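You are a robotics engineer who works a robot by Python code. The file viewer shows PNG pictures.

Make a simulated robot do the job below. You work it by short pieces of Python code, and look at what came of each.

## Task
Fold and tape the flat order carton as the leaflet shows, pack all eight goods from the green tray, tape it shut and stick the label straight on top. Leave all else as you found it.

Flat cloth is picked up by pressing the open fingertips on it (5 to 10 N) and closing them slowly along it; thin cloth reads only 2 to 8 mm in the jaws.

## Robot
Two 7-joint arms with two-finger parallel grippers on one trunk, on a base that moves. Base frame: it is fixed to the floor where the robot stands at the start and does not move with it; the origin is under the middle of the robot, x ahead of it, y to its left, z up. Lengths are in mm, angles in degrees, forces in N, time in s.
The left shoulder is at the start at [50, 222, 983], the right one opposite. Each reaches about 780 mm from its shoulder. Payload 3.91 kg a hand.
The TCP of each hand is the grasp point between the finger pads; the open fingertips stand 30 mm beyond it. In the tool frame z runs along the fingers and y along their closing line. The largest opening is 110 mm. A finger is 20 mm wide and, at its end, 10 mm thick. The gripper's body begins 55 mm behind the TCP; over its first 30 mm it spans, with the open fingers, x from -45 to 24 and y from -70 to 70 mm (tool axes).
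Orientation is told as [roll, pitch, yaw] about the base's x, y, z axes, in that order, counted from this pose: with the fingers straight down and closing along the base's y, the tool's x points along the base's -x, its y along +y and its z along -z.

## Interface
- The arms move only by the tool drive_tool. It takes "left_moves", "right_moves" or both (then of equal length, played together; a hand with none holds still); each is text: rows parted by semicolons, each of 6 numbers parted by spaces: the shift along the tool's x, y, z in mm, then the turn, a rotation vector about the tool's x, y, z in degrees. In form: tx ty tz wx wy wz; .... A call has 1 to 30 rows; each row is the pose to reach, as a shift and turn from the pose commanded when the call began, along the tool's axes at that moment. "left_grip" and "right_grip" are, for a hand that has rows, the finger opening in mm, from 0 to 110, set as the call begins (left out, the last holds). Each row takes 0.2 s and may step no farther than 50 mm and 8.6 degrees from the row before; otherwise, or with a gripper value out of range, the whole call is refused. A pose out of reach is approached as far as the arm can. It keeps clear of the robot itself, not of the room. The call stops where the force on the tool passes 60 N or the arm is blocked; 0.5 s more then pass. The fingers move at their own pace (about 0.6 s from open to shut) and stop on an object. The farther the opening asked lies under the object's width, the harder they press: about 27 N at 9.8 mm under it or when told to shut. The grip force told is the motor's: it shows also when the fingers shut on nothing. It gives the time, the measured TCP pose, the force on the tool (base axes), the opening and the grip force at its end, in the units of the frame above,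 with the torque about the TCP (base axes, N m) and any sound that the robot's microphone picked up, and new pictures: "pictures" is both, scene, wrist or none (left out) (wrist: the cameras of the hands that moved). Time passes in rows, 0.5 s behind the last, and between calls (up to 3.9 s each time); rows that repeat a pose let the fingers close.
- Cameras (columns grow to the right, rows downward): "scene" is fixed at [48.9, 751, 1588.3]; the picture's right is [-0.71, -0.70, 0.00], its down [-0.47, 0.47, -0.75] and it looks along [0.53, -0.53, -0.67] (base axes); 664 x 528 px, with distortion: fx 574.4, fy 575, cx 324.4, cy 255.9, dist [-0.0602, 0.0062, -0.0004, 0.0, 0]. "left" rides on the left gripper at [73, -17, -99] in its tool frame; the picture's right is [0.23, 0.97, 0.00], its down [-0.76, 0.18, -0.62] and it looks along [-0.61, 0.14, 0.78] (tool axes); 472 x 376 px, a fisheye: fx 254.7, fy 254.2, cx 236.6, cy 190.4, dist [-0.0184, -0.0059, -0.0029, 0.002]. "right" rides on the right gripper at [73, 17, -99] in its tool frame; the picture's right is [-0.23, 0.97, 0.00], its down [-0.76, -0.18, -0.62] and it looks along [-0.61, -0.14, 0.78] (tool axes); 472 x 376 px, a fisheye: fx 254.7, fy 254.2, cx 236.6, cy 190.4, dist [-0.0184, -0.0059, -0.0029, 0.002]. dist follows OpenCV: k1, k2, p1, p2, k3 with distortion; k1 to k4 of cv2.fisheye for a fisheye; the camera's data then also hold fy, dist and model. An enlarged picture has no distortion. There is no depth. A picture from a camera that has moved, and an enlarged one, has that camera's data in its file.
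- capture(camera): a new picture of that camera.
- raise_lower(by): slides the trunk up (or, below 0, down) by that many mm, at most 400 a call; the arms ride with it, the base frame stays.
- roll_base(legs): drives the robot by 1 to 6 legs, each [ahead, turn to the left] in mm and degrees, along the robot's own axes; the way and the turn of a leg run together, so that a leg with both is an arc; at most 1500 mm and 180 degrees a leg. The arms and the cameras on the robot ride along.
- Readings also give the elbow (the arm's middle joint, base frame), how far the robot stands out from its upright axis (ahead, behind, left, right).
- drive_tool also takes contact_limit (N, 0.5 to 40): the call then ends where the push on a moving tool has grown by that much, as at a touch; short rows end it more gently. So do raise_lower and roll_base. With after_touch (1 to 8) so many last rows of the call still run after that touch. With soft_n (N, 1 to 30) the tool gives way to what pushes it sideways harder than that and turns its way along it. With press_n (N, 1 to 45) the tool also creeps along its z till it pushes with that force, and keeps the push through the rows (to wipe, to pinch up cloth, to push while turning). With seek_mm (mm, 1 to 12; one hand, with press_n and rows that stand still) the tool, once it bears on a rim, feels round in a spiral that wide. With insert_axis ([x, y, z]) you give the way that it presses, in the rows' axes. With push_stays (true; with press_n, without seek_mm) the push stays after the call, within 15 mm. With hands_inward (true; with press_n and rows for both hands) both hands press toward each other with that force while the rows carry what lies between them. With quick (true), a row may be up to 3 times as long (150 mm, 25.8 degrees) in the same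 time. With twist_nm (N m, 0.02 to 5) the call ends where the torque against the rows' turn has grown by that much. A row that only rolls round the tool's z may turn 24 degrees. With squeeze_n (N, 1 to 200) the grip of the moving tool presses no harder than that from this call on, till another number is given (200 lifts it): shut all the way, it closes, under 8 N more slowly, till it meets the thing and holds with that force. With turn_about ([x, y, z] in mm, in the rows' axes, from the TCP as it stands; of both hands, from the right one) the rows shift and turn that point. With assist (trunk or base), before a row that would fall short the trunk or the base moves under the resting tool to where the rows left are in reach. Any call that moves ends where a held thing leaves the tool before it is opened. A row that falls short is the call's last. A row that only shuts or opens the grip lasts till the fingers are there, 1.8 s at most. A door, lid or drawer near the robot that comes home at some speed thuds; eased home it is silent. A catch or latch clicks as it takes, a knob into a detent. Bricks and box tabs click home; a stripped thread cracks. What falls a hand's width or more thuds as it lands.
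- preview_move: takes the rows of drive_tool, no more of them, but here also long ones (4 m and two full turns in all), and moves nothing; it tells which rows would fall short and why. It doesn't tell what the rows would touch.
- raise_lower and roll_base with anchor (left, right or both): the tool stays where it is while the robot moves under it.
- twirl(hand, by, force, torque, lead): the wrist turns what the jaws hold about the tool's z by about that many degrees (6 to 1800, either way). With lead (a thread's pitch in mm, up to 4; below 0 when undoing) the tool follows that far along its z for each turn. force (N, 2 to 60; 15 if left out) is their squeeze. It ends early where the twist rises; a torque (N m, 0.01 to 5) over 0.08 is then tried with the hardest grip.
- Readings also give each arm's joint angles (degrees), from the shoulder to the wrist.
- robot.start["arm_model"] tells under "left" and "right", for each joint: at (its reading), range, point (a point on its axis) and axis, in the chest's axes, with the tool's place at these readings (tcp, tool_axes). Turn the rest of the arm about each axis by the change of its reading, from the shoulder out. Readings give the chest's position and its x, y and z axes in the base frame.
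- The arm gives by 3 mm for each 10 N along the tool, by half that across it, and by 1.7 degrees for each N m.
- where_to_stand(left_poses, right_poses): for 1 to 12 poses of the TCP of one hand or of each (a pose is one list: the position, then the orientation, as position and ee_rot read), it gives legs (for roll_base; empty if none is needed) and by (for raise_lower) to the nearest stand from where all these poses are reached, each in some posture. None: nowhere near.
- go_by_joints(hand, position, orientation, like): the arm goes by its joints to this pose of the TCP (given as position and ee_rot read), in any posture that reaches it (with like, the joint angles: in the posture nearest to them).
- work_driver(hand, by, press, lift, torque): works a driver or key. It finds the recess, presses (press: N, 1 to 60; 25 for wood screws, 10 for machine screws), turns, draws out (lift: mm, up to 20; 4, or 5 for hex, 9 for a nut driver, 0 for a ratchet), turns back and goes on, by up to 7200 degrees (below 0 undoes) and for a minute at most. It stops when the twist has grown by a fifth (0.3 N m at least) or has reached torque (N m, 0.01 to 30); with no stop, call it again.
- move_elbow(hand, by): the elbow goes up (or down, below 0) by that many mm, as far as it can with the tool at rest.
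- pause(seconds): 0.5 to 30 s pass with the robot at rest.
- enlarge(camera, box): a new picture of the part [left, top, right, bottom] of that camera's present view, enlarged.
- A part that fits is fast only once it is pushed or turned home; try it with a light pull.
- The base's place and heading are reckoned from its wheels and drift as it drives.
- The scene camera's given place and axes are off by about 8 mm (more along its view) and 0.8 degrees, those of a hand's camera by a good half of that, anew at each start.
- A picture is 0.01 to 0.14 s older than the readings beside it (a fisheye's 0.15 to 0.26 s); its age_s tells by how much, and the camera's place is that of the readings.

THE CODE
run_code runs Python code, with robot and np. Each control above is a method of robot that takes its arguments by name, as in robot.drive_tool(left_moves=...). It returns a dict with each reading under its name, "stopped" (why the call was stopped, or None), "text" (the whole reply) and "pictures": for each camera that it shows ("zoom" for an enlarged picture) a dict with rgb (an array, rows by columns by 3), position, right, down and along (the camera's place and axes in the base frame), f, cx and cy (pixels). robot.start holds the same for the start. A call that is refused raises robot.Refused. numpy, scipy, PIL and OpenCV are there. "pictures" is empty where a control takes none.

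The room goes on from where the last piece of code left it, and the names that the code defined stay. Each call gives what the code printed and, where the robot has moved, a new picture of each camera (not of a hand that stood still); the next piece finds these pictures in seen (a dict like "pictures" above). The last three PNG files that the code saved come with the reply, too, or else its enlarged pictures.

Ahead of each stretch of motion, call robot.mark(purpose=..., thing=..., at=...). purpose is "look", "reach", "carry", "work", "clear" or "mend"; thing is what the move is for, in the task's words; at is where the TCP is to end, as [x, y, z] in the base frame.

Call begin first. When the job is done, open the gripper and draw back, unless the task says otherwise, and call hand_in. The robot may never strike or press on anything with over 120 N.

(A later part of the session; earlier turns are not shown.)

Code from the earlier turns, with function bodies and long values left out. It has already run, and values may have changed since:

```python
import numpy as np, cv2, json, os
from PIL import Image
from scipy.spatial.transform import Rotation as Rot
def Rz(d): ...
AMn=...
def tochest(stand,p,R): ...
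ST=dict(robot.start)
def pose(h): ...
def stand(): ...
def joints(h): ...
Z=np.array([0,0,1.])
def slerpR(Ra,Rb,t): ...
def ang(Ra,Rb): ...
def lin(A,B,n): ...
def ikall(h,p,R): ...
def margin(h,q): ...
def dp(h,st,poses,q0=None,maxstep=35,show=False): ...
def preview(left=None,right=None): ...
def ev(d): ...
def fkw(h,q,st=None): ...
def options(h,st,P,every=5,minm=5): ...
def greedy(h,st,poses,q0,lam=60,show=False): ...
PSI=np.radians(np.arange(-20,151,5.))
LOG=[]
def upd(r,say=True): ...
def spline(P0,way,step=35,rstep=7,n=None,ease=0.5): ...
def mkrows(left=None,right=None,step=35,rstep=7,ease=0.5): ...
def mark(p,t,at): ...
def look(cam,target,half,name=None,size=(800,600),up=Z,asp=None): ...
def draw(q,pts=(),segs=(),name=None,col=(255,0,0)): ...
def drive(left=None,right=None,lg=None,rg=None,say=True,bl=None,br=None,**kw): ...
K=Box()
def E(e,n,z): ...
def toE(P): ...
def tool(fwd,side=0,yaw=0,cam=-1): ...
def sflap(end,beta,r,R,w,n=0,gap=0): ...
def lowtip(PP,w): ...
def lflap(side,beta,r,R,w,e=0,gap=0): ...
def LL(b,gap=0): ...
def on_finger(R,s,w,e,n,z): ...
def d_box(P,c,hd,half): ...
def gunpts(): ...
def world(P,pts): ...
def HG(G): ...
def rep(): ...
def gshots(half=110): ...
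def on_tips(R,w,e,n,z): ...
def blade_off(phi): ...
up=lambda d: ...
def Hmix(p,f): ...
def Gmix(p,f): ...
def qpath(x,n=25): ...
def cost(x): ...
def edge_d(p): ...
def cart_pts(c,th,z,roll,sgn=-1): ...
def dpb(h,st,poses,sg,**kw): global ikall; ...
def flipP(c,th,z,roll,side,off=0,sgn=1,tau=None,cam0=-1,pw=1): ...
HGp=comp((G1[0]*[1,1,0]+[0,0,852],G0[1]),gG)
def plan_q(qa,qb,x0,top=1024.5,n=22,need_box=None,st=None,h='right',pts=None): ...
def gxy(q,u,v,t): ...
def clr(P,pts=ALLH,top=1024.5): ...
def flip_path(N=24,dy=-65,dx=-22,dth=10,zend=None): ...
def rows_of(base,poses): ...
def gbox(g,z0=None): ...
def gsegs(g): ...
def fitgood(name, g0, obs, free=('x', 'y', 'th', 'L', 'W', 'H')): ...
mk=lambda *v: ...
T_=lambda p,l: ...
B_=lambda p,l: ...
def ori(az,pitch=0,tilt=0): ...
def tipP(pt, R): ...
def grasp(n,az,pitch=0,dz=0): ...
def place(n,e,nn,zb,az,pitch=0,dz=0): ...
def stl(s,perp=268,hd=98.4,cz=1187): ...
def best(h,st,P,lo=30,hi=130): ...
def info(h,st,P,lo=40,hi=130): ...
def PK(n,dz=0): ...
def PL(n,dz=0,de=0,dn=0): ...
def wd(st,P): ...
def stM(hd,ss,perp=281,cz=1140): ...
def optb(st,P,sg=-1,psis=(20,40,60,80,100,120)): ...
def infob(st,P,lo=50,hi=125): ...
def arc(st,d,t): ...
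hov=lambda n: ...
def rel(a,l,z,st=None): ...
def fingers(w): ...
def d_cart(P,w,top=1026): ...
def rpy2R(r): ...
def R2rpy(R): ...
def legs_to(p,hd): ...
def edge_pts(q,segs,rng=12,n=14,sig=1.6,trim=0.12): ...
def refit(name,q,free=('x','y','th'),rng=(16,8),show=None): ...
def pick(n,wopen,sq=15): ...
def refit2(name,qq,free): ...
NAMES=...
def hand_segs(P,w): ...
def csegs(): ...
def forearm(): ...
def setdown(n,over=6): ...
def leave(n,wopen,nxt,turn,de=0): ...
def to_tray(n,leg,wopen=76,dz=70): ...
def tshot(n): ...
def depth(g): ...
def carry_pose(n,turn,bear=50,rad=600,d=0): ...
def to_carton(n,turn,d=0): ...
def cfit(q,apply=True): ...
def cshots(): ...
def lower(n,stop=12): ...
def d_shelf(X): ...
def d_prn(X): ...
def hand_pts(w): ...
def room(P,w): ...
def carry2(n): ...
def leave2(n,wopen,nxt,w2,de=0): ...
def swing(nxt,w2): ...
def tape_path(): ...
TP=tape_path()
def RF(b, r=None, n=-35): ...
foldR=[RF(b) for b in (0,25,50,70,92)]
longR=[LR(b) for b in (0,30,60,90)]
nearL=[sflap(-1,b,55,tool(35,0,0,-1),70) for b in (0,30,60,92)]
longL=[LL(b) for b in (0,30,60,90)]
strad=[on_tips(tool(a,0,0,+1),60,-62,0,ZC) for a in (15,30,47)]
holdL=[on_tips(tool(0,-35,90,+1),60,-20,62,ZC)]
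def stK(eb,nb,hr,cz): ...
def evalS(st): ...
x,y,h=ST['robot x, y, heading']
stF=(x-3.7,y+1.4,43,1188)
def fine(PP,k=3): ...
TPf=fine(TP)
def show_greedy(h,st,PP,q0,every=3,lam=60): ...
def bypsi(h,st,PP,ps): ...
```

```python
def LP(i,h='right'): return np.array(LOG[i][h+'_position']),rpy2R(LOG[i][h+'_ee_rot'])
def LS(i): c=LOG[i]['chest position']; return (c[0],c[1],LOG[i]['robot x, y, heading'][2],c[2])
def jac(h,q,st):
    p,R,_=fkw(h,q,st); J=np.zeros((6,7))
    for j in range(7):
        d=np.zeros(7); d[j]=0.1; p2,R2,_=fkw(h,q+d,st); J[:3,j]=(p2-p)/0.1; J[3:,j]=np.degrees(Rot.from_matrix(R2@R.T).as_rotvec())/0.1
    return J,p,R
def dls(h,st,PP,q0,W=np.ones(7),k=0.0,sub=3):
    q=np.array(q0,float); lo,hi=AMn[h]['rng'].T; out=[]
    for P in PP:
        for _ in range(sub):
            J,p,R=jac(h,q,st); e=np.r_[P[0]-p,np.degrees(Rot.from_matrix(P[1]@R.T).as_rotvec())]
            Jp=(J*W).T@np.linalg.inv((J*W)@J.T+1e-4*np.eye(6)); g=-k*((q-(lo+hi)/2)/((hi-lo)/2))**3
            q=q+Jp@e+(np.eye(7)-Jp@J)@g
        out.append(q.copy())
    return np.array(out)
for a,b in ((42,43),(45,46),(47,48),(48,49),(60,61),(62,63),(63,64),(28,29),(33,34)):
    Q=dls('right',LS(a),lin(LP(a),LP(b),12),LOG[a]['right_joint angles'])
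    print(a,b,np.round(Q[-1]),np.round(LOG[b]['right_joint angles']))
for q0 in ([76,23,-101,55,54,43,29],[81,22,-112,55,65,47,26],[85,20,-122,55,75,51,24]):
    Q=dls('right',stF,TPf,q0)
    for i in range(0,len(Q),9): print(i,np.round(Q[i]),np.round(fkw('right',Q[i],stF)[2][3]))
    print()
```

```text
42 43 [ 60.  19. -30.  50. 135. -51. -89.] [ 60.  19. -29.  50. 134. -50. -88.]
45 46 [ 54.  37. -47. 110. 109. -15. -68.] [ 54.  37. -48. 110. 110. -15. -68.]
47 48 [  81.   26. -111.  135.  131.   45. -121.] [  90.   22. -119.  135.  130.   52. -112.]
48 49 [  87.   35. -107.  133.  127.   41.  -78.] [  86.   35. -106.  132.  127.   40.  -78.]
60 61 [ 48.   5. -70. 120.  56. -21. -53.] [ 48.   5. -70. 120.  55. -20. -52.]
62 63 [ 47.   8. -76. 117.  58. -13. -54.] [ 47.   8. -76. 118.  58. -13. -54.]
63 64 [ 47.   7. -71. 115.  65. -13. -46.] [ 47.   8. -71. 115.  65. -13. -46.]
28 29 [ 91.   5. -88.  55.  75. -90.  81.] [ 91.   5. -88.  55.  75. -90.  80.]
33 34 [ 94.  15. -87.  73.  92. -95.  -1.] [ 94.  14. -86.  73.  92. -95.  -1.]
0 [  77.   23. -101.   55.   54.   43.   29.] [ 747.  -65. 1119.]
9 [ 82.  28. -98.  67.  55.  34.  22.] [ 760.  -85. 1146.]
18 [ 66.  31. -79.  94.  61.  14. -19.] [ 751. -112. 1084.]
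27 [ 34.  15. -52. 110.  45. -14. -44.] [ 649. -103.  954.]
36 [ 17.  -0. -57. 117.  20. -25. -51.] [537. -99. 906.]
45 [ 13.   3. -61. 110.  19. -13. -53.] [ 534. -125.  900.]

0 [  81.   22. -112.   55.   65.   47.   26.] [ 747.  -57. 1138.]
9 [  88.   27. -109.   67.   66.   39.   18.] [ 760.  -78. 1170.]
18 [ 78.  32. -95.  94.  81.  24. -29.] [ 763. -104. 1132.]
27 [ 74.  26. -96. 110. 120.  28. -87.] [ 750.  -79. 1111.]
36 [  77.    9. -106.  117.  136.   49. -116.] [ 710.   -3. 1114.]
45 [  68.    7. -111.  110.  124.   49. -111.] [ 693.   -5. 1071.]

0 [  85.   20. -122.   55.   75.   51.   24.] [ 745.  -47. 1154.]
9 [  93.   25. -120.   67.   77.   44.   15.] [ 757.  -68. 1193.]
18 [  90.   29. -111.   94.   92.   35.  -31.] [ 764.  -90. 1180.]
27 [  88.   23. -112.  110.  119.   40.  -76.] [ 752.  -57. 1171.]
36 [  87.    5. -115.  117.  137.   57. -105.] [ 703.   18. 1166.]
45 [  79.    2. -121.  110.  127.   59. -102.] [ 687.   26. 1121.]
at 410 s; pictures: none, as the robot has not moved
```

```python
P0=pose('right'); top_=(P0[0]+Z*(1074-P0[0][2])+ev(K.hd)*4-ev(K.hd+90)*4,P0[1])
b=[P0]*2+spline(P0,[(P0[0]+Z*45,P0[1]),top_],46,7.8,ease=0.6)
mark('clear',NAMES['cheese'],top_[0]); r=drive(None,b,rg=62,squeeze_n=200,say=False)
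print(r['stopped'],np.round(toE(pose('right')[0])),r['right_contact_force'])
if not r['stopped']:
    qh=look('right',E(0,10,960),190,up=ev(K.hd+90),size=(900,800)); Image.fromarray(qh['rgb']).save('z2.png')
    mark('reach','short top flaps of the carton',RF(0)[0])
    r=upd(robot.roll_base(legs=[[0,-8.7]]))
    print(np.round(toE(pose('right')[0])))
    qh=look('right',E(20,0,1000),200,up=ev(K.hd+90),size=(900,800)); cfit(qh,False); draw(qh,segs=csegs(),name='z1.png')
```

```text
None [  12.   21. 1075.] [-0.4, 0.1, -0.1]
t 413.2 stopped: None | base [290.3, -51.0, 43.1] chest z 1193.3
  l [312.9, 510.9, 1015.1] [-0.6, -24.7, 68.1] F [-0.3, -0.4, -0.1] T [0.03, -0.04, -0.01] w 90.1 g 0.0 q [45, 86, -45, 124, 66, -80, 63]
  r [710.1, 324.2, 1075.6] [0.1, 0.1, 89.7] F [0.1, 0.0, 0.5] T [0.01, 0.03, 0.01] w 61.9 g 0.0 q [94, -1, -80, 43, 85, -100, -2]
[  65.  -46. 1076.]
carton shift e,n (np.float64(2.0), np.float64(-3.0))
at 413 s; pictures: scene, right, left, z2.png, z1.png
```

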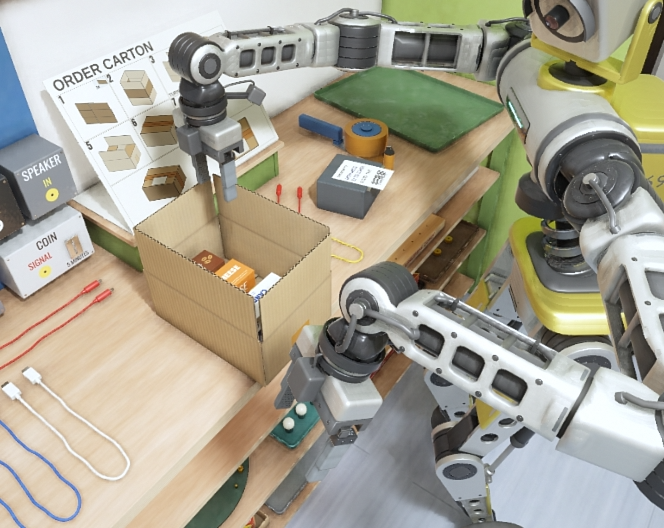

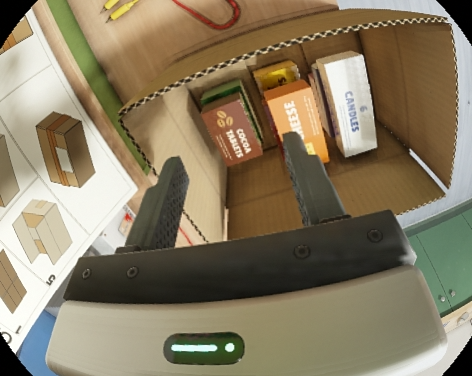

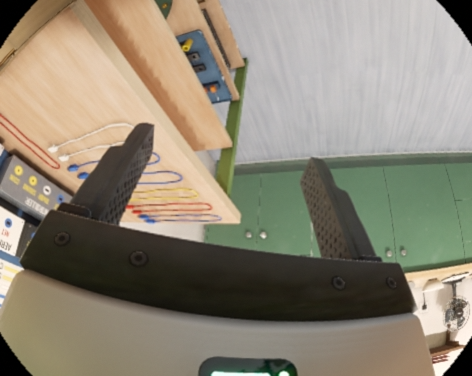

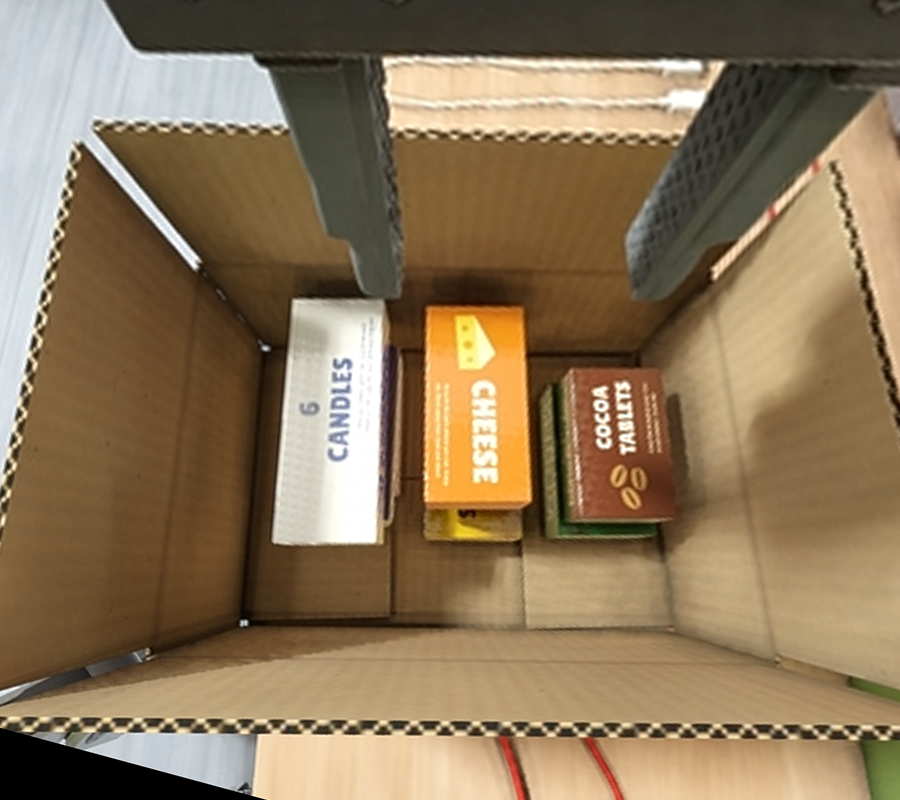

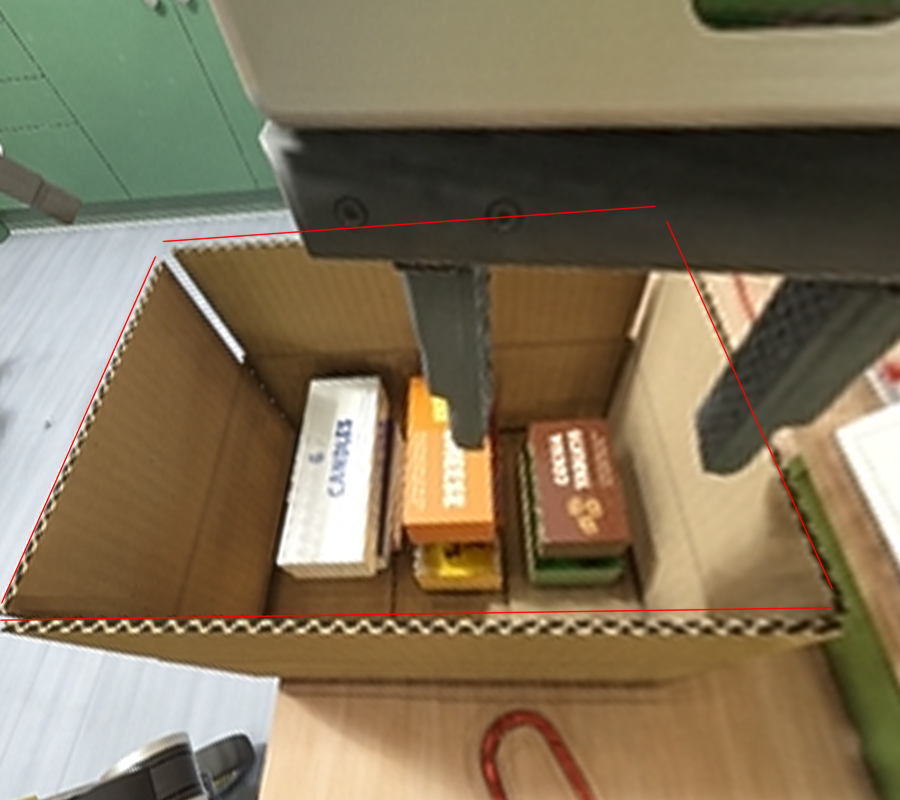

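```python
K.c=E(2,-1,0)
s=look('scene',E(-20,0,990),230,size=(1200,1000))
S=csegs()+[(E(-133.5+sk*94,94*sg_,820),E(-133.5+sk*94,94*sg_,933)) for sg_,sk in ((1,-0.038),(-1,0.038))]+[(E(133.5-3.5,94,820),E(133.5-3.5,94,933)),(E(-137,94,933),E(130,94,933)),(E(-137,94,820),E(130,94,820))]
def fsegs(h):
    P=pose(h); w=ST[h+'_width']; T=lambda *p:P[0]+P[1]@np.array(p,float); o=[]
    for s_ in (1,-1):
        c=[T(-10,s_*w/2,30),T(10,s_*w/2,30),T(10,s_*(w/2+8),30),T(-10,s_*(w/2+8),30)]; o+=list(zip(c,c[1:]+c[:1]))
    return o
draw(s,segs=S+fsegs('right')+fsegs('left'),name='z1.png'); print(K.c)
```

```text
[641.02 359.54   0.  ]
at 413 s; pictures: z1.png
```

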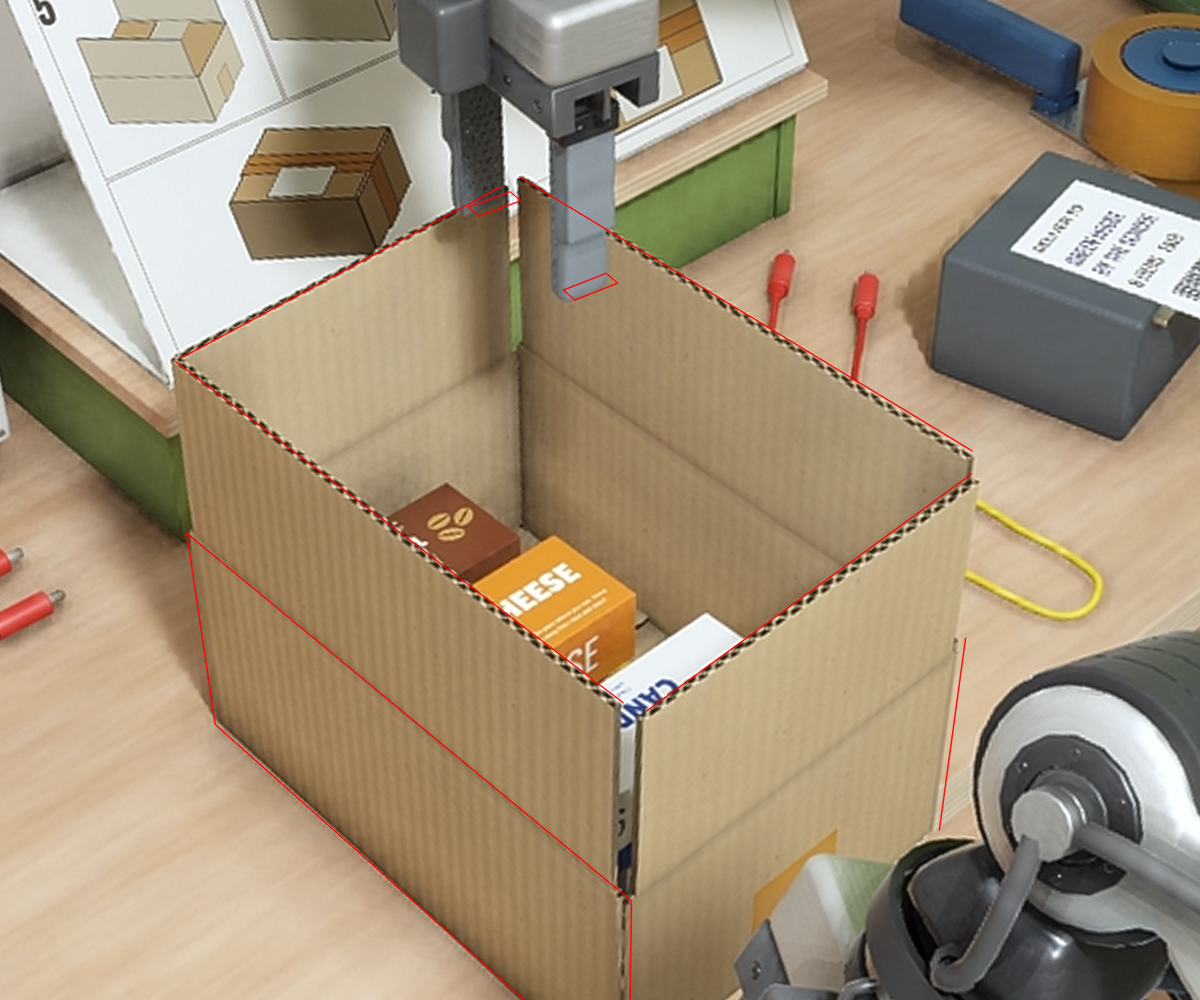

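```python
K.c=E(0,-2.5,0)
RVv=ori(K.hd+270)
def RF(b,gap=0,n=-35):
    r=np.interp(b,[0,45,90],[66,71,75]); bb=np.radians(b)
    c=E(132+1.3,n,K.zh)+(Z*np.cos(bb)-ev(K.hd)*np.sin(bb))*r+(ev(K.hd)*np.cos(bb)+Z*np.sin(bb))*(1.5+gap)
    return c-np.interp(b,[85,97],[55,57])*ev(K.hd)+30*Z,RVv
def NL(b,gap=0): return sflap(-1,b,np.interp(b,[0,90],[62,50]),tool(np.interp(b,[0,90],[28,35]),0,0,-1),60,n=12,gap=gap)
Pr=RF(0,8); Pl=NL(0,9)
wr=[(np.r_[Pr[0][:2],1072],Pr[1]),Pr]
L0=pose('left'); wl=[(0.5*(L0[0]+Pl[0])-ev(K.hd)*25+Z*8,slerpR(L0[1],Pl[1],0.6)),Pl]
a,b=mkrows(wl,wr,35,7.5,0.6); print(len(a)); rr=preview(a,b); print(rr['text'][:300])
print('left cart',[round(d_cart(P,80)) for P in a])
print('right tips',lowtip(b,110))
Q=dls('left',stand(),a,joints('left')); print(np.round(Q[::3]),np.round(Q[-1]))
```

```text
10
every row is in reach
left cart [138, 129, 116, 100, 89, 77, 59, 39, 21, 9]
right tips [[133, -40, 1045], [139, -35, 1045], [146, -30, 1045], [151, -26, 1043], [153, -25, 1042], [153, -25, 1037], [153, -25, 1027], [153, -25, 1016], [153, -25, 1006], [153, -25, 999]]
[[ 45.  87. -45. 126.  67. -78.  61.]
 [ 46.  87. -44. 132.  71. -73.  47.]
 [ 49.  72. -45. 135.  70. -80.  36.]
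 [ 54.  54. -50. 130.  65. -86.  31.]] [ 54.  54. -50. 130.  65. -86.  31.]
at 413 s; pictures: scene
```

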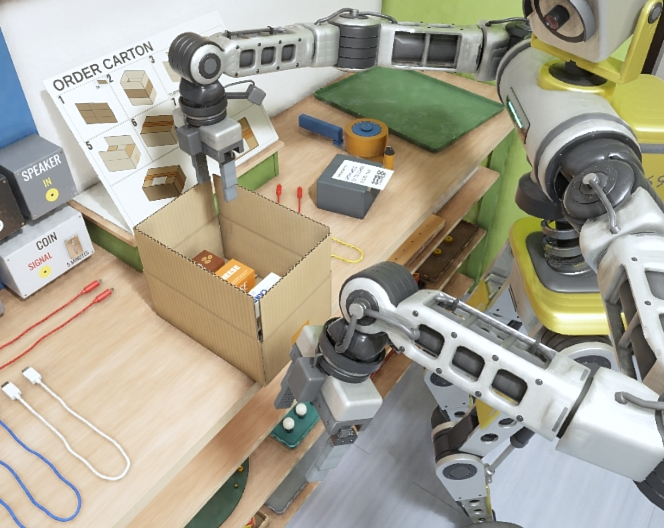

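```python
mark('reach','short top flaps of the carton',Pr[0]); r=drive(a,b,lg=60,rg=110)
print(lowtip([pose('left')],60),lowtip([pose('right')],110))
s=look('scene',E(-20,0,990),230,size=(1000,800)); draw(s,segs=fsegs('right')+fsegs('left'),name='z1.png')
```

```text
t 415.7 stopped: None | base [290.3, -51.0, 43.1] chest z 1190.6
  l [475.9, 344.1, 1021.2] [0.2, -27.9, 8.5] F [-0.6, -0.7, -0.1] T [0.02, -0.03, 0.01] w 59.9 g 0.0 q [55, 55, -51, 130, 66, -86, 31]
  r [734.1, 335.4, 1029.3] [0.1, 0.0, 98.5] F [-0.5, 0.0, -0.2] T [0.02, 0.0, 0.04] w 109.9 g 0.1 q [90, -6, -80, 30, 82, -95, -20]
  > left joints allow a turn about the tool's z of: [210.0, -160.0]
  > right joints allow a turn about the tool's z of: [190.0, -150.0]
[[-160, -28, 990]] [[153, -25, 999]]
at 416 s; pictures: scene, right, left, z1.png
```

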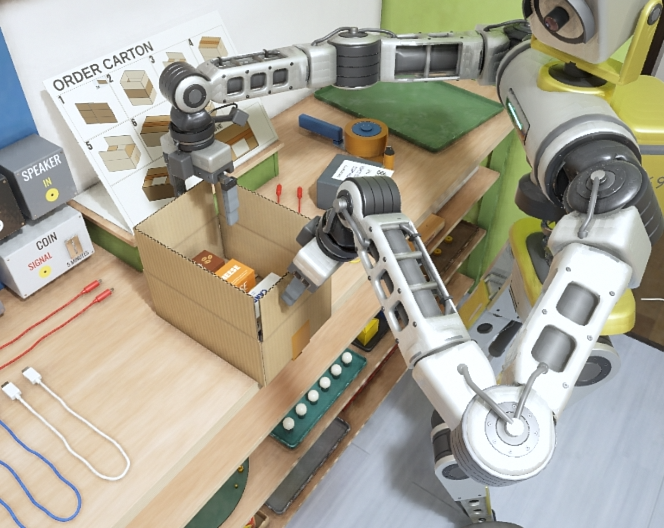

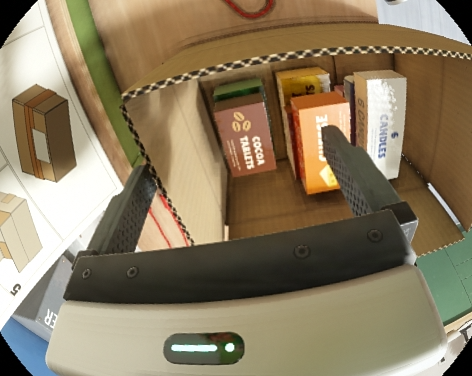

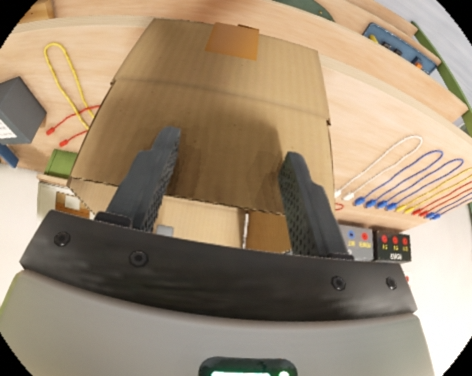

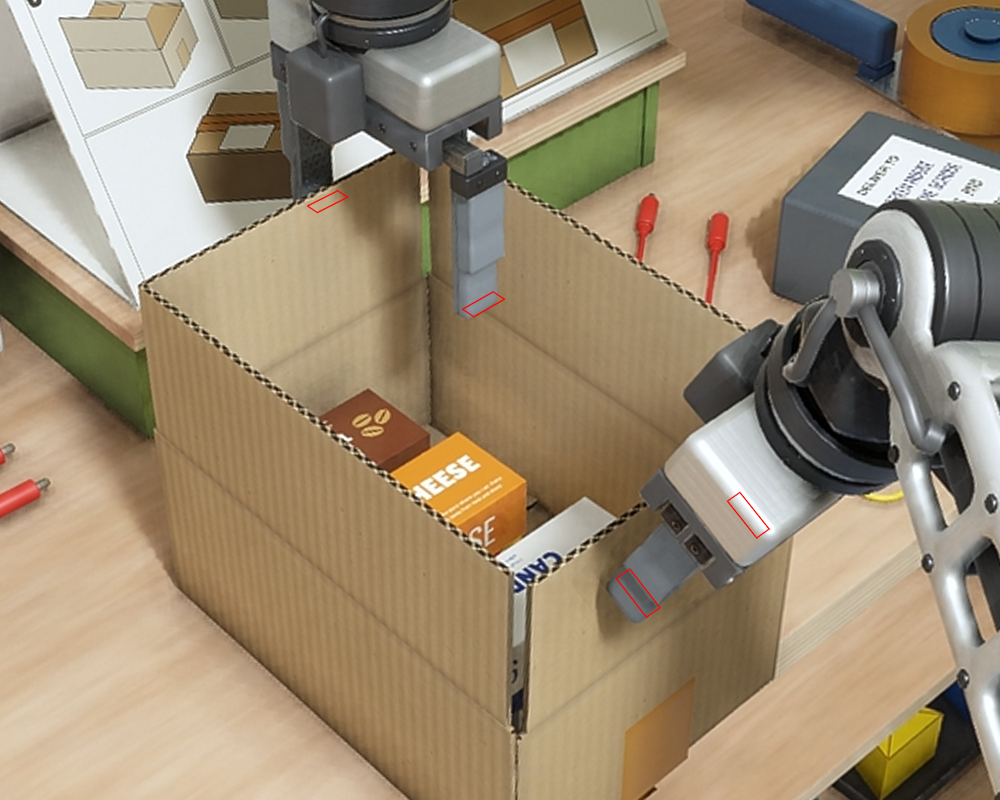

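```python
bn=np.interp(np.arange(20),[0,1,13,15,19],[0,4,88,95,95]); bf=np.interp(np.arange(20),[0,1,13,18,19],[0,3,56,93,96])
a=[NL(x) for x in bn]; b=[RF(x) for x in bf]
print(preview(a,b)['text'][:100])
for i in (12,14,16,19): print(round(bn[i]),round(bf[i]),lowtip([a[i]],60),np.round(toE(b[i][0]-30*Z)))
mark('work','short top flaps of the carton',b[-1][0]); r=drive(a,b)
print(lowtip([pose('left')],60),np.round(toE(pose('right')[0]-30*Z)))
s=look('scene',E(-20,0,960),210,size=(1000,800)); Image.fromarray(s['rgb']).save('z1.png')
```

```text
every row is in reach
81 52 [[-91, -28, 941]] [ 23. -35. 979.]
92 63 [[-90, -28, 933]] [ 14. -35. 967.]
95 78 [[-90, -28, 931]] [  6. -35. 950.]
95 96 [[-90, -28, 931]] [  2. -35. 927.]
t 420.0 stopped: None | base [290.3, -51.0, 43.1] chest z 1194.2
  l [542.2, 353.7, 960.9] [0.0, -35.4, 8.4] F [0.8, -0.4, -0.3] T [0.03, 0.02, 0.01] w 59.9 g 0.0 q [48, 46, -57, 119, 50, -72, 28]
  r [649.0, 322.2, 959.2] [-0.4, -0.1, 98.5] F [2.5, -1.1, 6.0] T [-0.07, -0.08, -0.01] w 109.7 g 0.1 q [81, 0, -83, 58, 78, -91, 2]
  > left joints allow a turn about the tool's z of: [250.0, -190.0]
  > right joints allow a turn about the tool's z of: [170.0, -170.0]
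[[-89, -29, 931]] [  2. -36. 929.]
at 420 s; pictures: scene, right, left, z1.png
```

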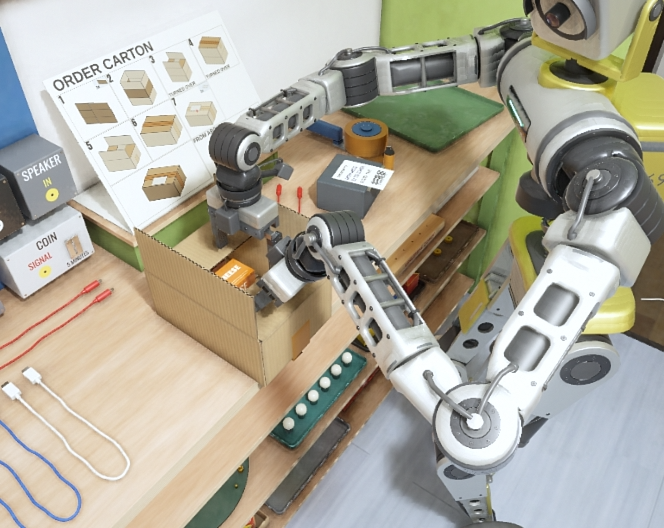

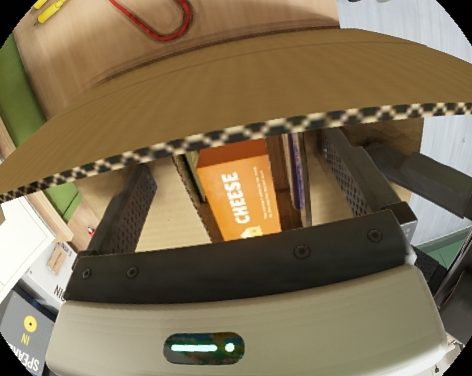

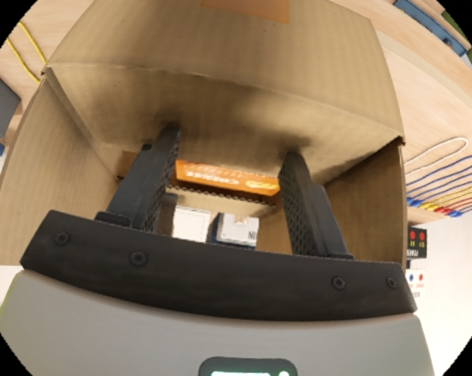

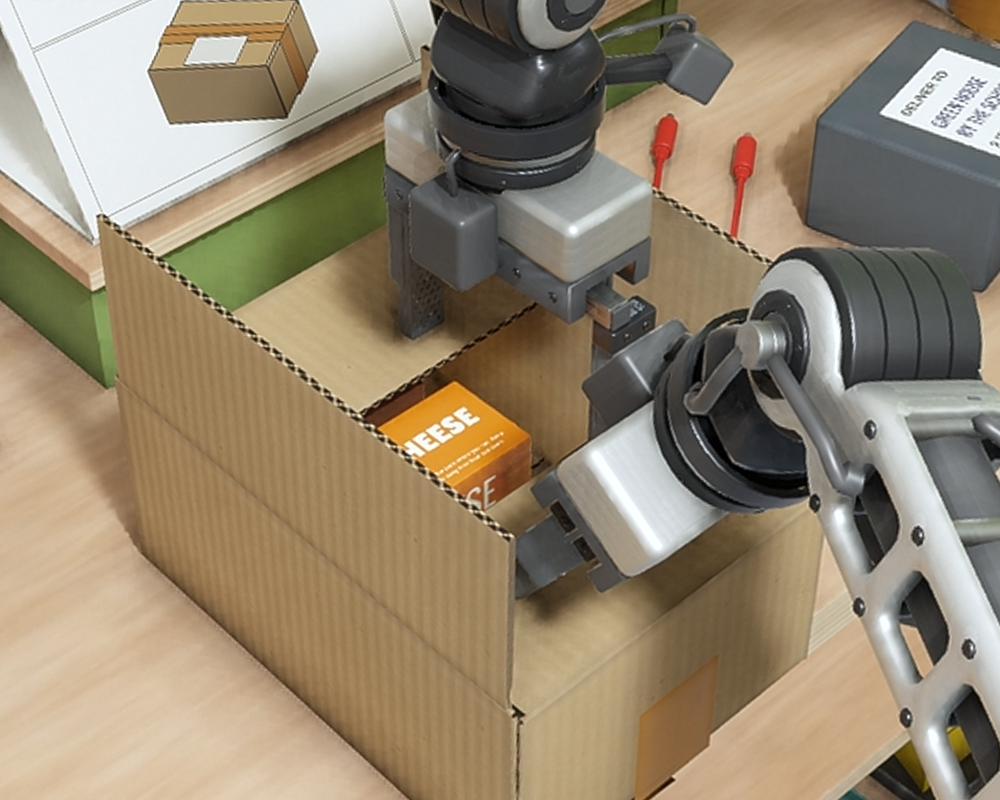

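```python
def lpts(w):
    X=hand_pts(w).copy(); X[(X[:,0]>60),1]*=-1; return X
def d_parts(P,pts):
    X=world(P,pts)
    return [round(float(v)) for v in (d_box(X,E(-3.5,92,979),K.hd,np.array([127,1.5,46])).min(),d_box(X,E(3.5,-92,979),K.hd,np.array([127,1.5,46])).min(),d_box(X,E(0,0,877),K.hd,np.array([135,94,57])).min())]
def d_hands(Pl,wl_,Pr,wr_,rp=None):
    A=world(Pl,lpts(wl_)); B=world(Pr,hand_pts(wr_) if rp is None else rp); return round(float(np.linalg.norm(A[:,None]-B[None],axis=2).min()))
Rhold=b[-1]
L0=pose('left'); T_=LL(0,9)
wl=[(E(-135,14,985),L0[1]),(E(-178,55,1012),slerpR(L0[1],T_[1],0.15)),(E(-165,135,1035),slerpR(L0[1],T_[1],0.5)),(E(-85,150,1040),slerpR(L0[1],T_[1],0.87)),T_]
a,_=mkrows(wl,None,42,7.6,0.5); print(len(a),preview(a,None)['text'][:100])
for P in a: print(np.round(toE(P[0])),d_parts(P,lpts(60)),d_hands(P,60,pose('right'),110))
F_=[LL(x) for x in np.linspace(3,90,14)]
Q=dls('left',stand(),a+F_,joints('left')); print(np.round(Q[::3]),np.round(Q[-1])); print([d_hands(P,60,pose('right'),110) for P in F_])
```

```text
16 every row is in reach
[-116.   12.  973.] [22, 46, 9] 24
[-136.   14.  986.] [31, 58, 22] 44
[-160.   28.  999.] [25, 78, 37] 70
[-178.   51. 1010.] [15, 104, 53] 96
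[-176.   69. 1018.] [11, 122, 59] 106
[-173.   91. 1024.] [15, 142, 66] 120
[-169.  112. 1030.] [30, 163, 78] 136
[-166.  129. 1034.] [37, 181, 82] 150
[-163.  139. 1036.] [40, 194, 86] 161
[-151.  146. 1037.] [36, 201, 86] 164
[-133.  150. 1038.] [30, 206, 85] 154
[-113.  152. 1039.] [26, 209, 84] 143
[ -92.  151. 1040.] [26, 210, 85] 132
[ -70.  146. 1041.] [25, 209, 86] 120
[ -46.  135. 1042.] [17, 201, 84] 106
[ -25.  125. 1043.] [10, 194, 82] 94
[[  48.   49.  -55.  123.   52.  -73.   29.]
 [  48.   67.  -49.  127.   74.  -67.    7.]
 [  56.   63.  -47.  106.   94.  -77.  -33.]
 [  64.   53.  -49.   85.   98.  -93.  -63.]
 [  76.   34.  -56.   58.   93. -104.  -87.]
 [  87.   11.  -62.   22.   87. -107. -111.]
 [  82.   14.  -59.   32.   91. -108. -104.]
 [  78.   14.  -56.   33.   95. -108. -103.]
 [  75.   13.  -55.   32.   97. -107. -104.]
 [  73.   13.  -55.   32.   97. -105. -105.]] [  72.   12.  -55.   29.   97. -105. -107.]
[81, 71, 62, 54, 47, 42, 38, 38, 40, 40, 43, 45, 46, 45]
at 420 s; pictures: scene
```

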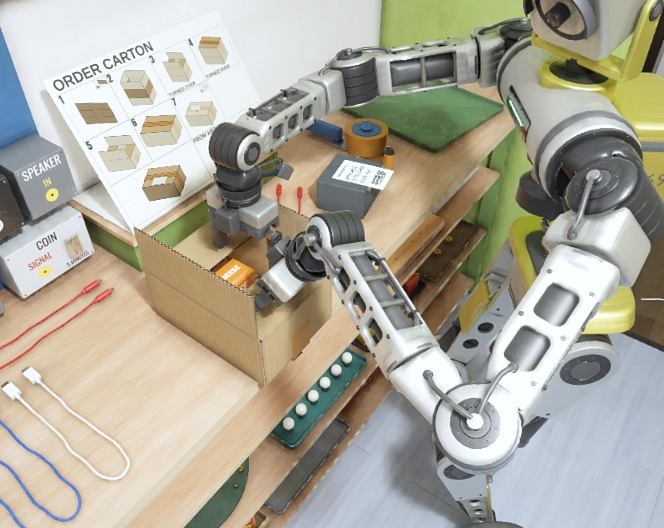

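```python
def TLl(b): return tool(0,np.interp(b,[0,50,90],[-30,-42,-45]),90,+1)
def LL(b,gap=0): return lflap(+1,b,np.interp(b,[0,30,90],[78,70,66]),TLl(b),60,-36,gap)
T_=LL(0,9)
wl=[(E(-137,14,985),L0[1]),(E(-190,52,1012),slerpR(L0[1],T_[1],0.15)),(E(-175,135,1033),slerpR(L0[1],T_[1],0.5)),(E(-92,150,1037),slerpR(L0[1],T_[1],0.87)),T_]
a,_=mkrows(wl,None,42,7.6,0.5); print(len(a),[d_parts(P,lpts(60))[0] for P in a])
mark('reach','left long top flap',T_[0]); r=drive(a,None,say=False); print(r['stopped'],r['left_contact_force'],r['right_contact_force'])
if not r['stopped'] and np.linalg.norm(r['left_contact_force'])<3:
    F_=[LL(x) for x in [2,7,14,22,30,38,46,54,62,69,75,80,84,86]]
    mark('work','left long top flap',F_[-1][0]); r=drive(F_,None,bl=T_)
    print(lowtip([pose('left')],60))
    s=look('scene',E(-20,0,960),210,size=(1000,800)); Image.fromarray(s['rgb']).save('z1.png')
```

```text
16 [22, 31, 27, 27, 21, 21, 31, 42, 47, 44, 35, 27, 25, 23, 16, 9]
None [0.7, 0.1, 0.3] [1.8, 0.0, 4.6]
t 426.8 stopped: None | base [290.3, -51.0, 43.1] chest z 1194.2
  l [598.6, 399.8, 972.1] [-0.4, -44.8, -81.5] F [-3.4, -1.3, 5.9] T [-0.14, -0.01, -0.06] w 59.9 g 0.0 q [69, 15, -51, 38, 95, -106, -102]
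  r [648.5, 322.2, 957.8] [-0.5, -0.3, 98.4] F [2.9, 1.3, 4.5] T [-0.02, -0.08, 0.02] w 110.0 g 0.1 q [80, 0, -83, 58, 78, -91, 2]
  > left joints allow a turn about the tool's z of: [70.0, -270.0]
[[4, 34, 944]]
at 427 s; pictures: scene, left, z1.png
```

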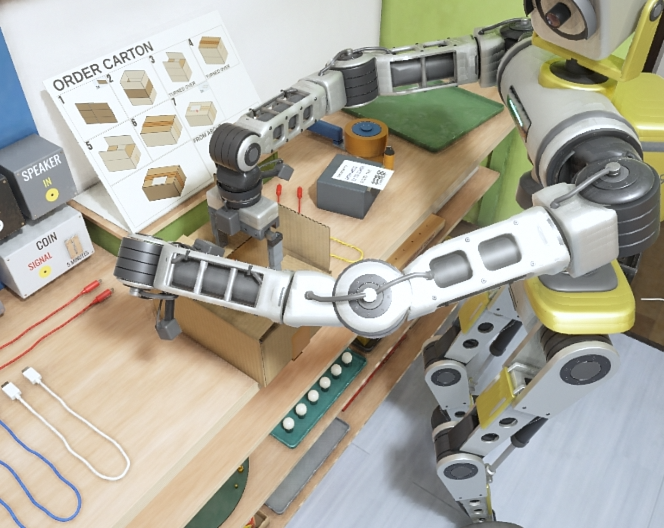

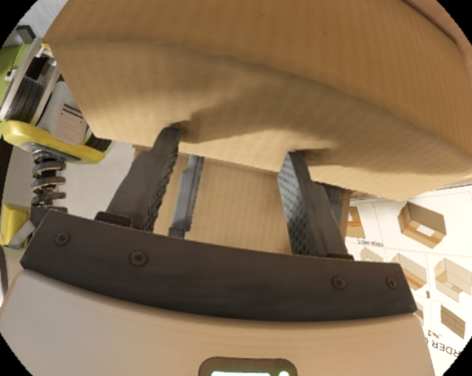

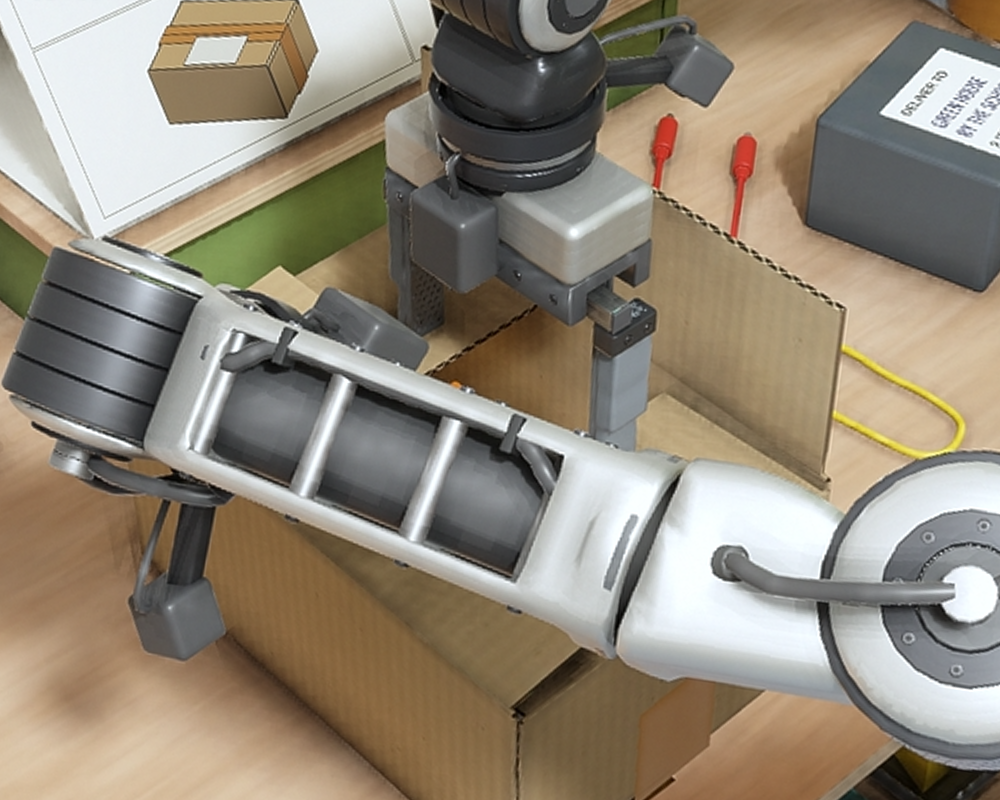

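```python
def LR(b,gap=0): return lflap(-1,b,np.interp(b,[0,30,90],[78,70,66]),tool(0,np.interp(b,[0,90],[38,52]),90,-1),24,42,gap)
Lh=LL(92); R0_=pose('right'); T_=LR(0,9)
wr=[(R0_[0]+Z*8,R0_[1]),(R0_[0]+Z*70+ev(K.hd)*5,R0_[1]),(E(14,-62,1075),slerpR(R0_[1],T_[1],0.2)),(E(30,-122,1068),slerpR(R0_[1],T_[1],0.75)),T_]
_,b=mkrows(None,wr,40,7.6,0.5); b=[Rhold]+b
a=lin(F_[-1],Lh,2)
print(len(b),preview(a+[a[-1]]*(len(b)-2),b)['text'][:100])
for P in b: print(np.round(toE(P[0])),d_parts(P,hand_pts(110 if P[0][2]<1070 and toE(P[0])[1]>-60 else 24))[1:],d_hands(Lh,60,P,110))
FR=[LR(x) for x in [2,7,14,22,30,38,46,54,62,69,75,81,86,90,92]]
Q=dls('right',stand(),b+FR,joints('right')); print(np.round(Q[::3]),np.round(Q[-1])); print([d_hands(Lh,60,P,24) for P in FR])
```

```text
9 every row is in reach
[  2. -35. 957.] [20, -7] 44
[  2. -35. 982.] [37, 17] 45
[   5.  -35. 1016.] [45, 51] 59
[  10.  -46. 1058.] [36, 93] 89
[  16.  -72. 1075.] [23, 109] 112
[  22. -100. 1073.] [17, 107] 137
[  28. -120. 1069.] [22, 106] 153
[  36. -127. 1055.] [14, 94] 150
[  42. -129. 1036.] [9, 76] 141
[[ 80.   0. -83.  58.  78. -91.   1.]
 [ 89.   4. -77.  64.  83. -98.   3.]
 [ 80.  33. -68. 100.  80. -80.   9.]
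 [ 71.  39. -67. 104.  74. -65.   5.]
 [ 69.  35. -67. 100.  71. -61.   5.]
 [ 66.  32. -68.  96.  68. -55.   4.]
 [ 63.  31. -69.  94.  65. -49.   2.]
 [ 60.  31. -69.  93.  64. -44.   1.]] [ 59.  31. -69.  92.  63. -43.   0.]
[132, 125, 116, 105, 94, 83, 72, 65, 58, 53, 49, 46, 44, 43, 42]
at 427 s; pictures: scene
```

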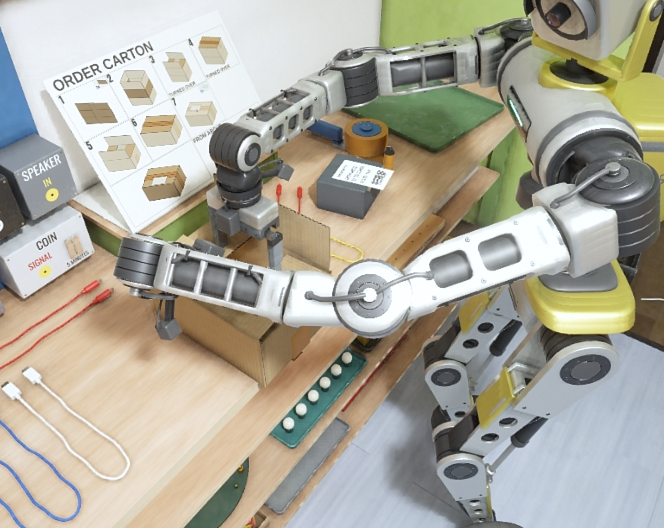

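```python
b1=[Rhold,(Rhold[0]+Z*8,Rhold[1]),(Rhold[0]+Z*32,Rhold[1]),(Rhold[0]+Z*62+ev(K.hd)*3,Rhold[1])]
mark('reach','right long top flap',T_[0]); r=drive(a,b1,bl=F_[-1],br=Rhold,say=False)
print(r['stopped'],r['left_contact_force'],r['right_contact_force'],lowtip([pose('left')],60))
if not r['stopped']:
    wr=[(E(14,-56,1074),slerpR(R0_[1],T_[1],0.17)),(E(32,-122,1070),slerpR(R0_[1],T_[1],0.75)),T_]
    b=spline(b1[-1],wr,36,7.4,ease=0.5); print([d_parts(P,hand_pts(50))[1] for P in b])
    r=drive(None,b,rg=24,br=b1[-1],say=False); print(r['stopped'],r['left_contact_force'],r['right_contact_force'])
    if not r['stopped'] and np.linalg.norm(r['right_contact_force'])<3:
        mark('work','right long top flap',FR[-1][0]); r=drive(None,FR,br=T_)
        print(lowtip([pose('left')],60),lowtip([pose('right')],24))
        s=look('scene',E(-20,0,960),210,size=(1000,800)); Image.fromarray(s['rgb']).save('z1.png')
```

```text
None [-2.0, -3.0, 4.6] [0.8, 0.0, -0.3] [[3, 32, 937]]
[40, 35, 22, 17, 24, 15, 9]
None [-1.2, -1.8, 5.1] [0.0, -0.2, 0.3]
t 434.0 stopped: None | base [290.3, -51.0, 43.1] chest z 1194.3
  l [598.2, 398.4, 963.6] [0.0, -45.1, -81.5] F [-0.8, -0.4, 4.6] T [-0.08, 0.0, -0.02] w 60.0 g 0.1 q [69, 16, -53, 38, 98, -105, -103]
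  r [688.7, 315.3, 963.8] [-0.6, -52.6, 98.8] F [1.3, 0.8, 5.2] T [0.09, 0.04, 0.02] w 23.9 g 0.0 q [60, 31, -70, 93, 63, -42, 2]
  > right joints allow a turn about the tool's z of: [210.0, -360.0]
[[-77, 33, 935]] [[19, -30, 937]]
at 434 s; pictures: scene, right, left, z1.png
```

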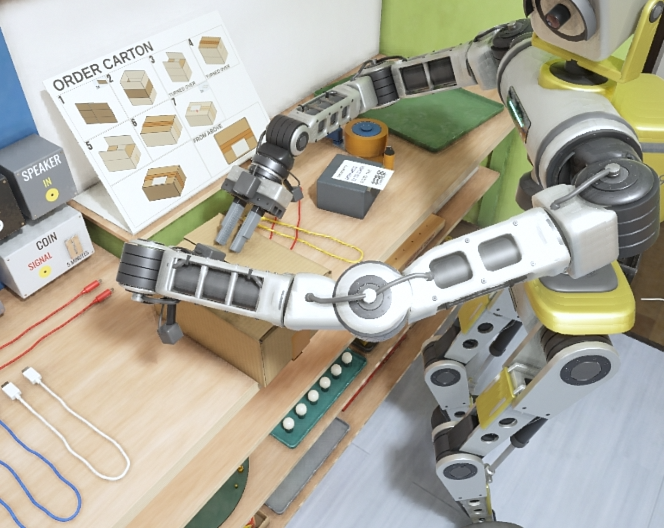

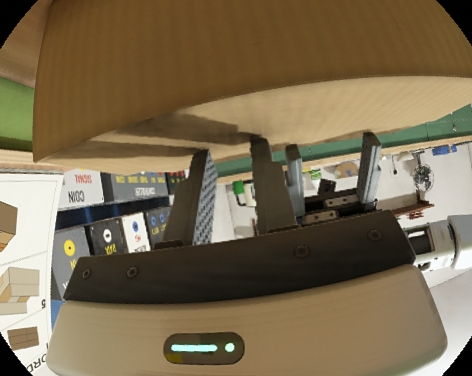

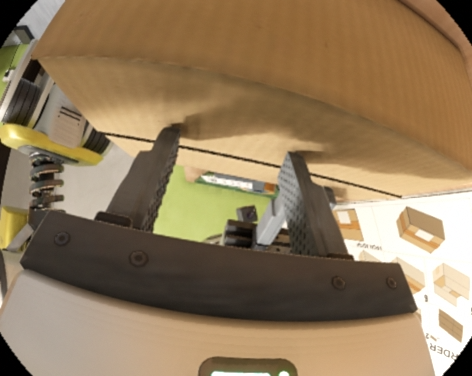

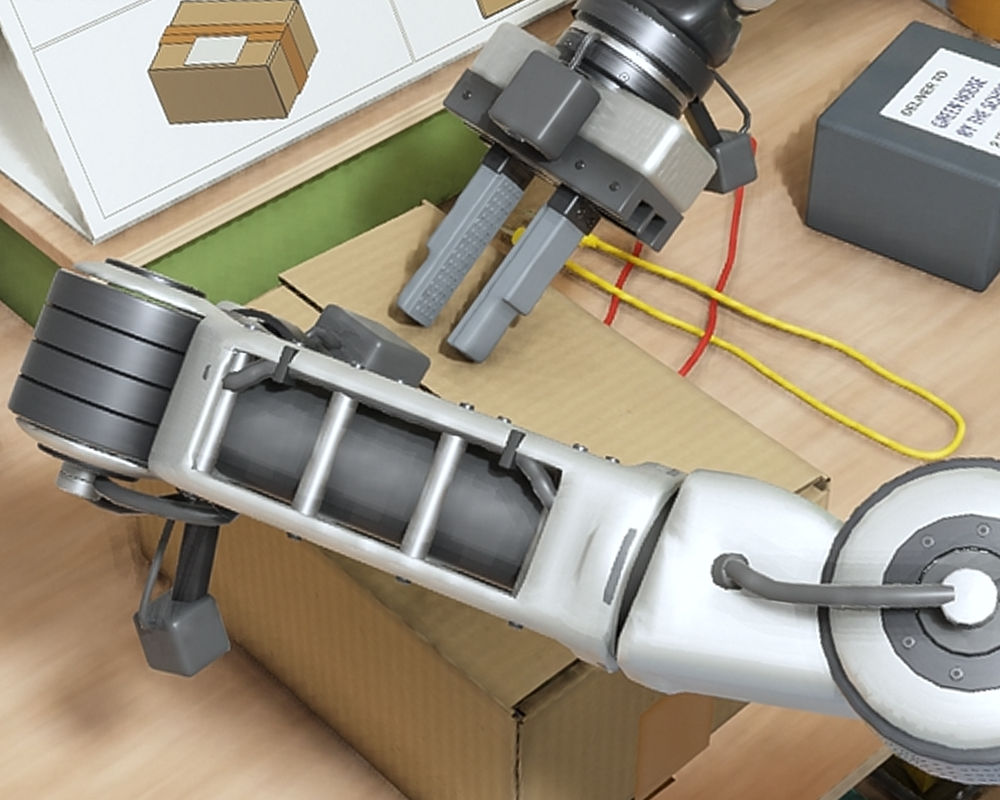

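```python
Lc=Lh; fm=toE(Lc[0]+Lc[1]@[0,-34,30]); print('pivot finger',fm)
ts=np.arange(1,22)/21; ts=0.6*ts+0.4*ts*ts*(3-2*ts)
PV=[]
for t in ts:
    az=K.hd+np.interp(t,[0,0.08,0.85,1],[90,88,2,0]); pt=np.interp(t,[0,0.5,1],[45,3,-47]); tl=np.interp(t,[0,0.15,0.7,0.92,1],[0,6,6,0,0])
    R=ori(az,pt,tl)
    PV.append(on_finger(R,-1,60,np.interp(t,[0,1],[fm[0],-66]),np.interp(t,[0,1],[fm[1],34]),np.interp(t,[0,0.7,1],[933.5,934,932.5])))
print(ang(ori(K.hd+90,45),Lc[1]))
for P in PV[::2]: print(np.round(toE(P[0])),np.round(toE(P[0]+P[1]@[0,34,30])),np.round(toE(P[0]+P[1]@[0,-34,30])),d_hands(P,60,pose('right'),24))
print(max(ang(a[1],b[1]) for a,b in zip([Lc]+PV,PV)))
Q=dls('left',stand(),PV,joints('left')); print(np.round(Q[::3]),np.round(Q[-1]),np.round(fkw('left',Q[-1])[2][3])); print(preview(PV,None)['text'][:200])
```

```text
pivot finger [-70.    26.23 940.5 ]
1.6520274730099934e-14
[-35.  46. 962.] [ -2.  26. 939.] [-70.  26. 940.] 40
[-32.  41. 961.] [ -2.  21. 935.] [-70.  27. 940.] 37
[-30.  32. 962.] [ -4.  10. 932.] [-69.  28. 939.] 30
[-31.  21. 962.] [ -9.  -2. 930.] [-69.  29. 937.] 19
[-36.  10. 962.] [-16. -13. 929.] [-68.  29. 936.] 17
[-45.   1. 961.] [-26. -23. 927.] [-68.  30. 934.] 21
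[-57.  -5. 962.] [-39. -30. 929.] [-67.  31. 936.] 23
[-70.  -6. 963.] [-51. -34. 932.] [-67.  32. 938.] 43
[-81.  -3. 963.] [-64. -35. 936.] [-67.  33. 939.] 72
[-85.  -1. 962.] [-65. -35. 939.] [-66.  33. 939.] 73
[-88.   0. 960.] [-66. -34. 940.] [-66.  34. 940.] 75
8.954486010989289
[[  70.   15.  -55.   37.   96. -105. -103.]
 [  75.    9.  -62.   33.   89. -108. -108.]
 [  76.    9.  -68.   47.   82. -108. -113.]
 [  75.   15.  -74.   70.   74. -104. -118.]
 [  74.   25.  -78.   94.   63.  -95. -124.]
 [  70.   39.  -78.  112.   54.  -78. -135.]
 [  63.   49.  -77.  119.   46.  -60. -139.]] [  59.   52.  -76.  122.   38.  -52. -137.] [ 147.  426. 1096.]
every row is in reach
at 434 s; pictures: scene
```

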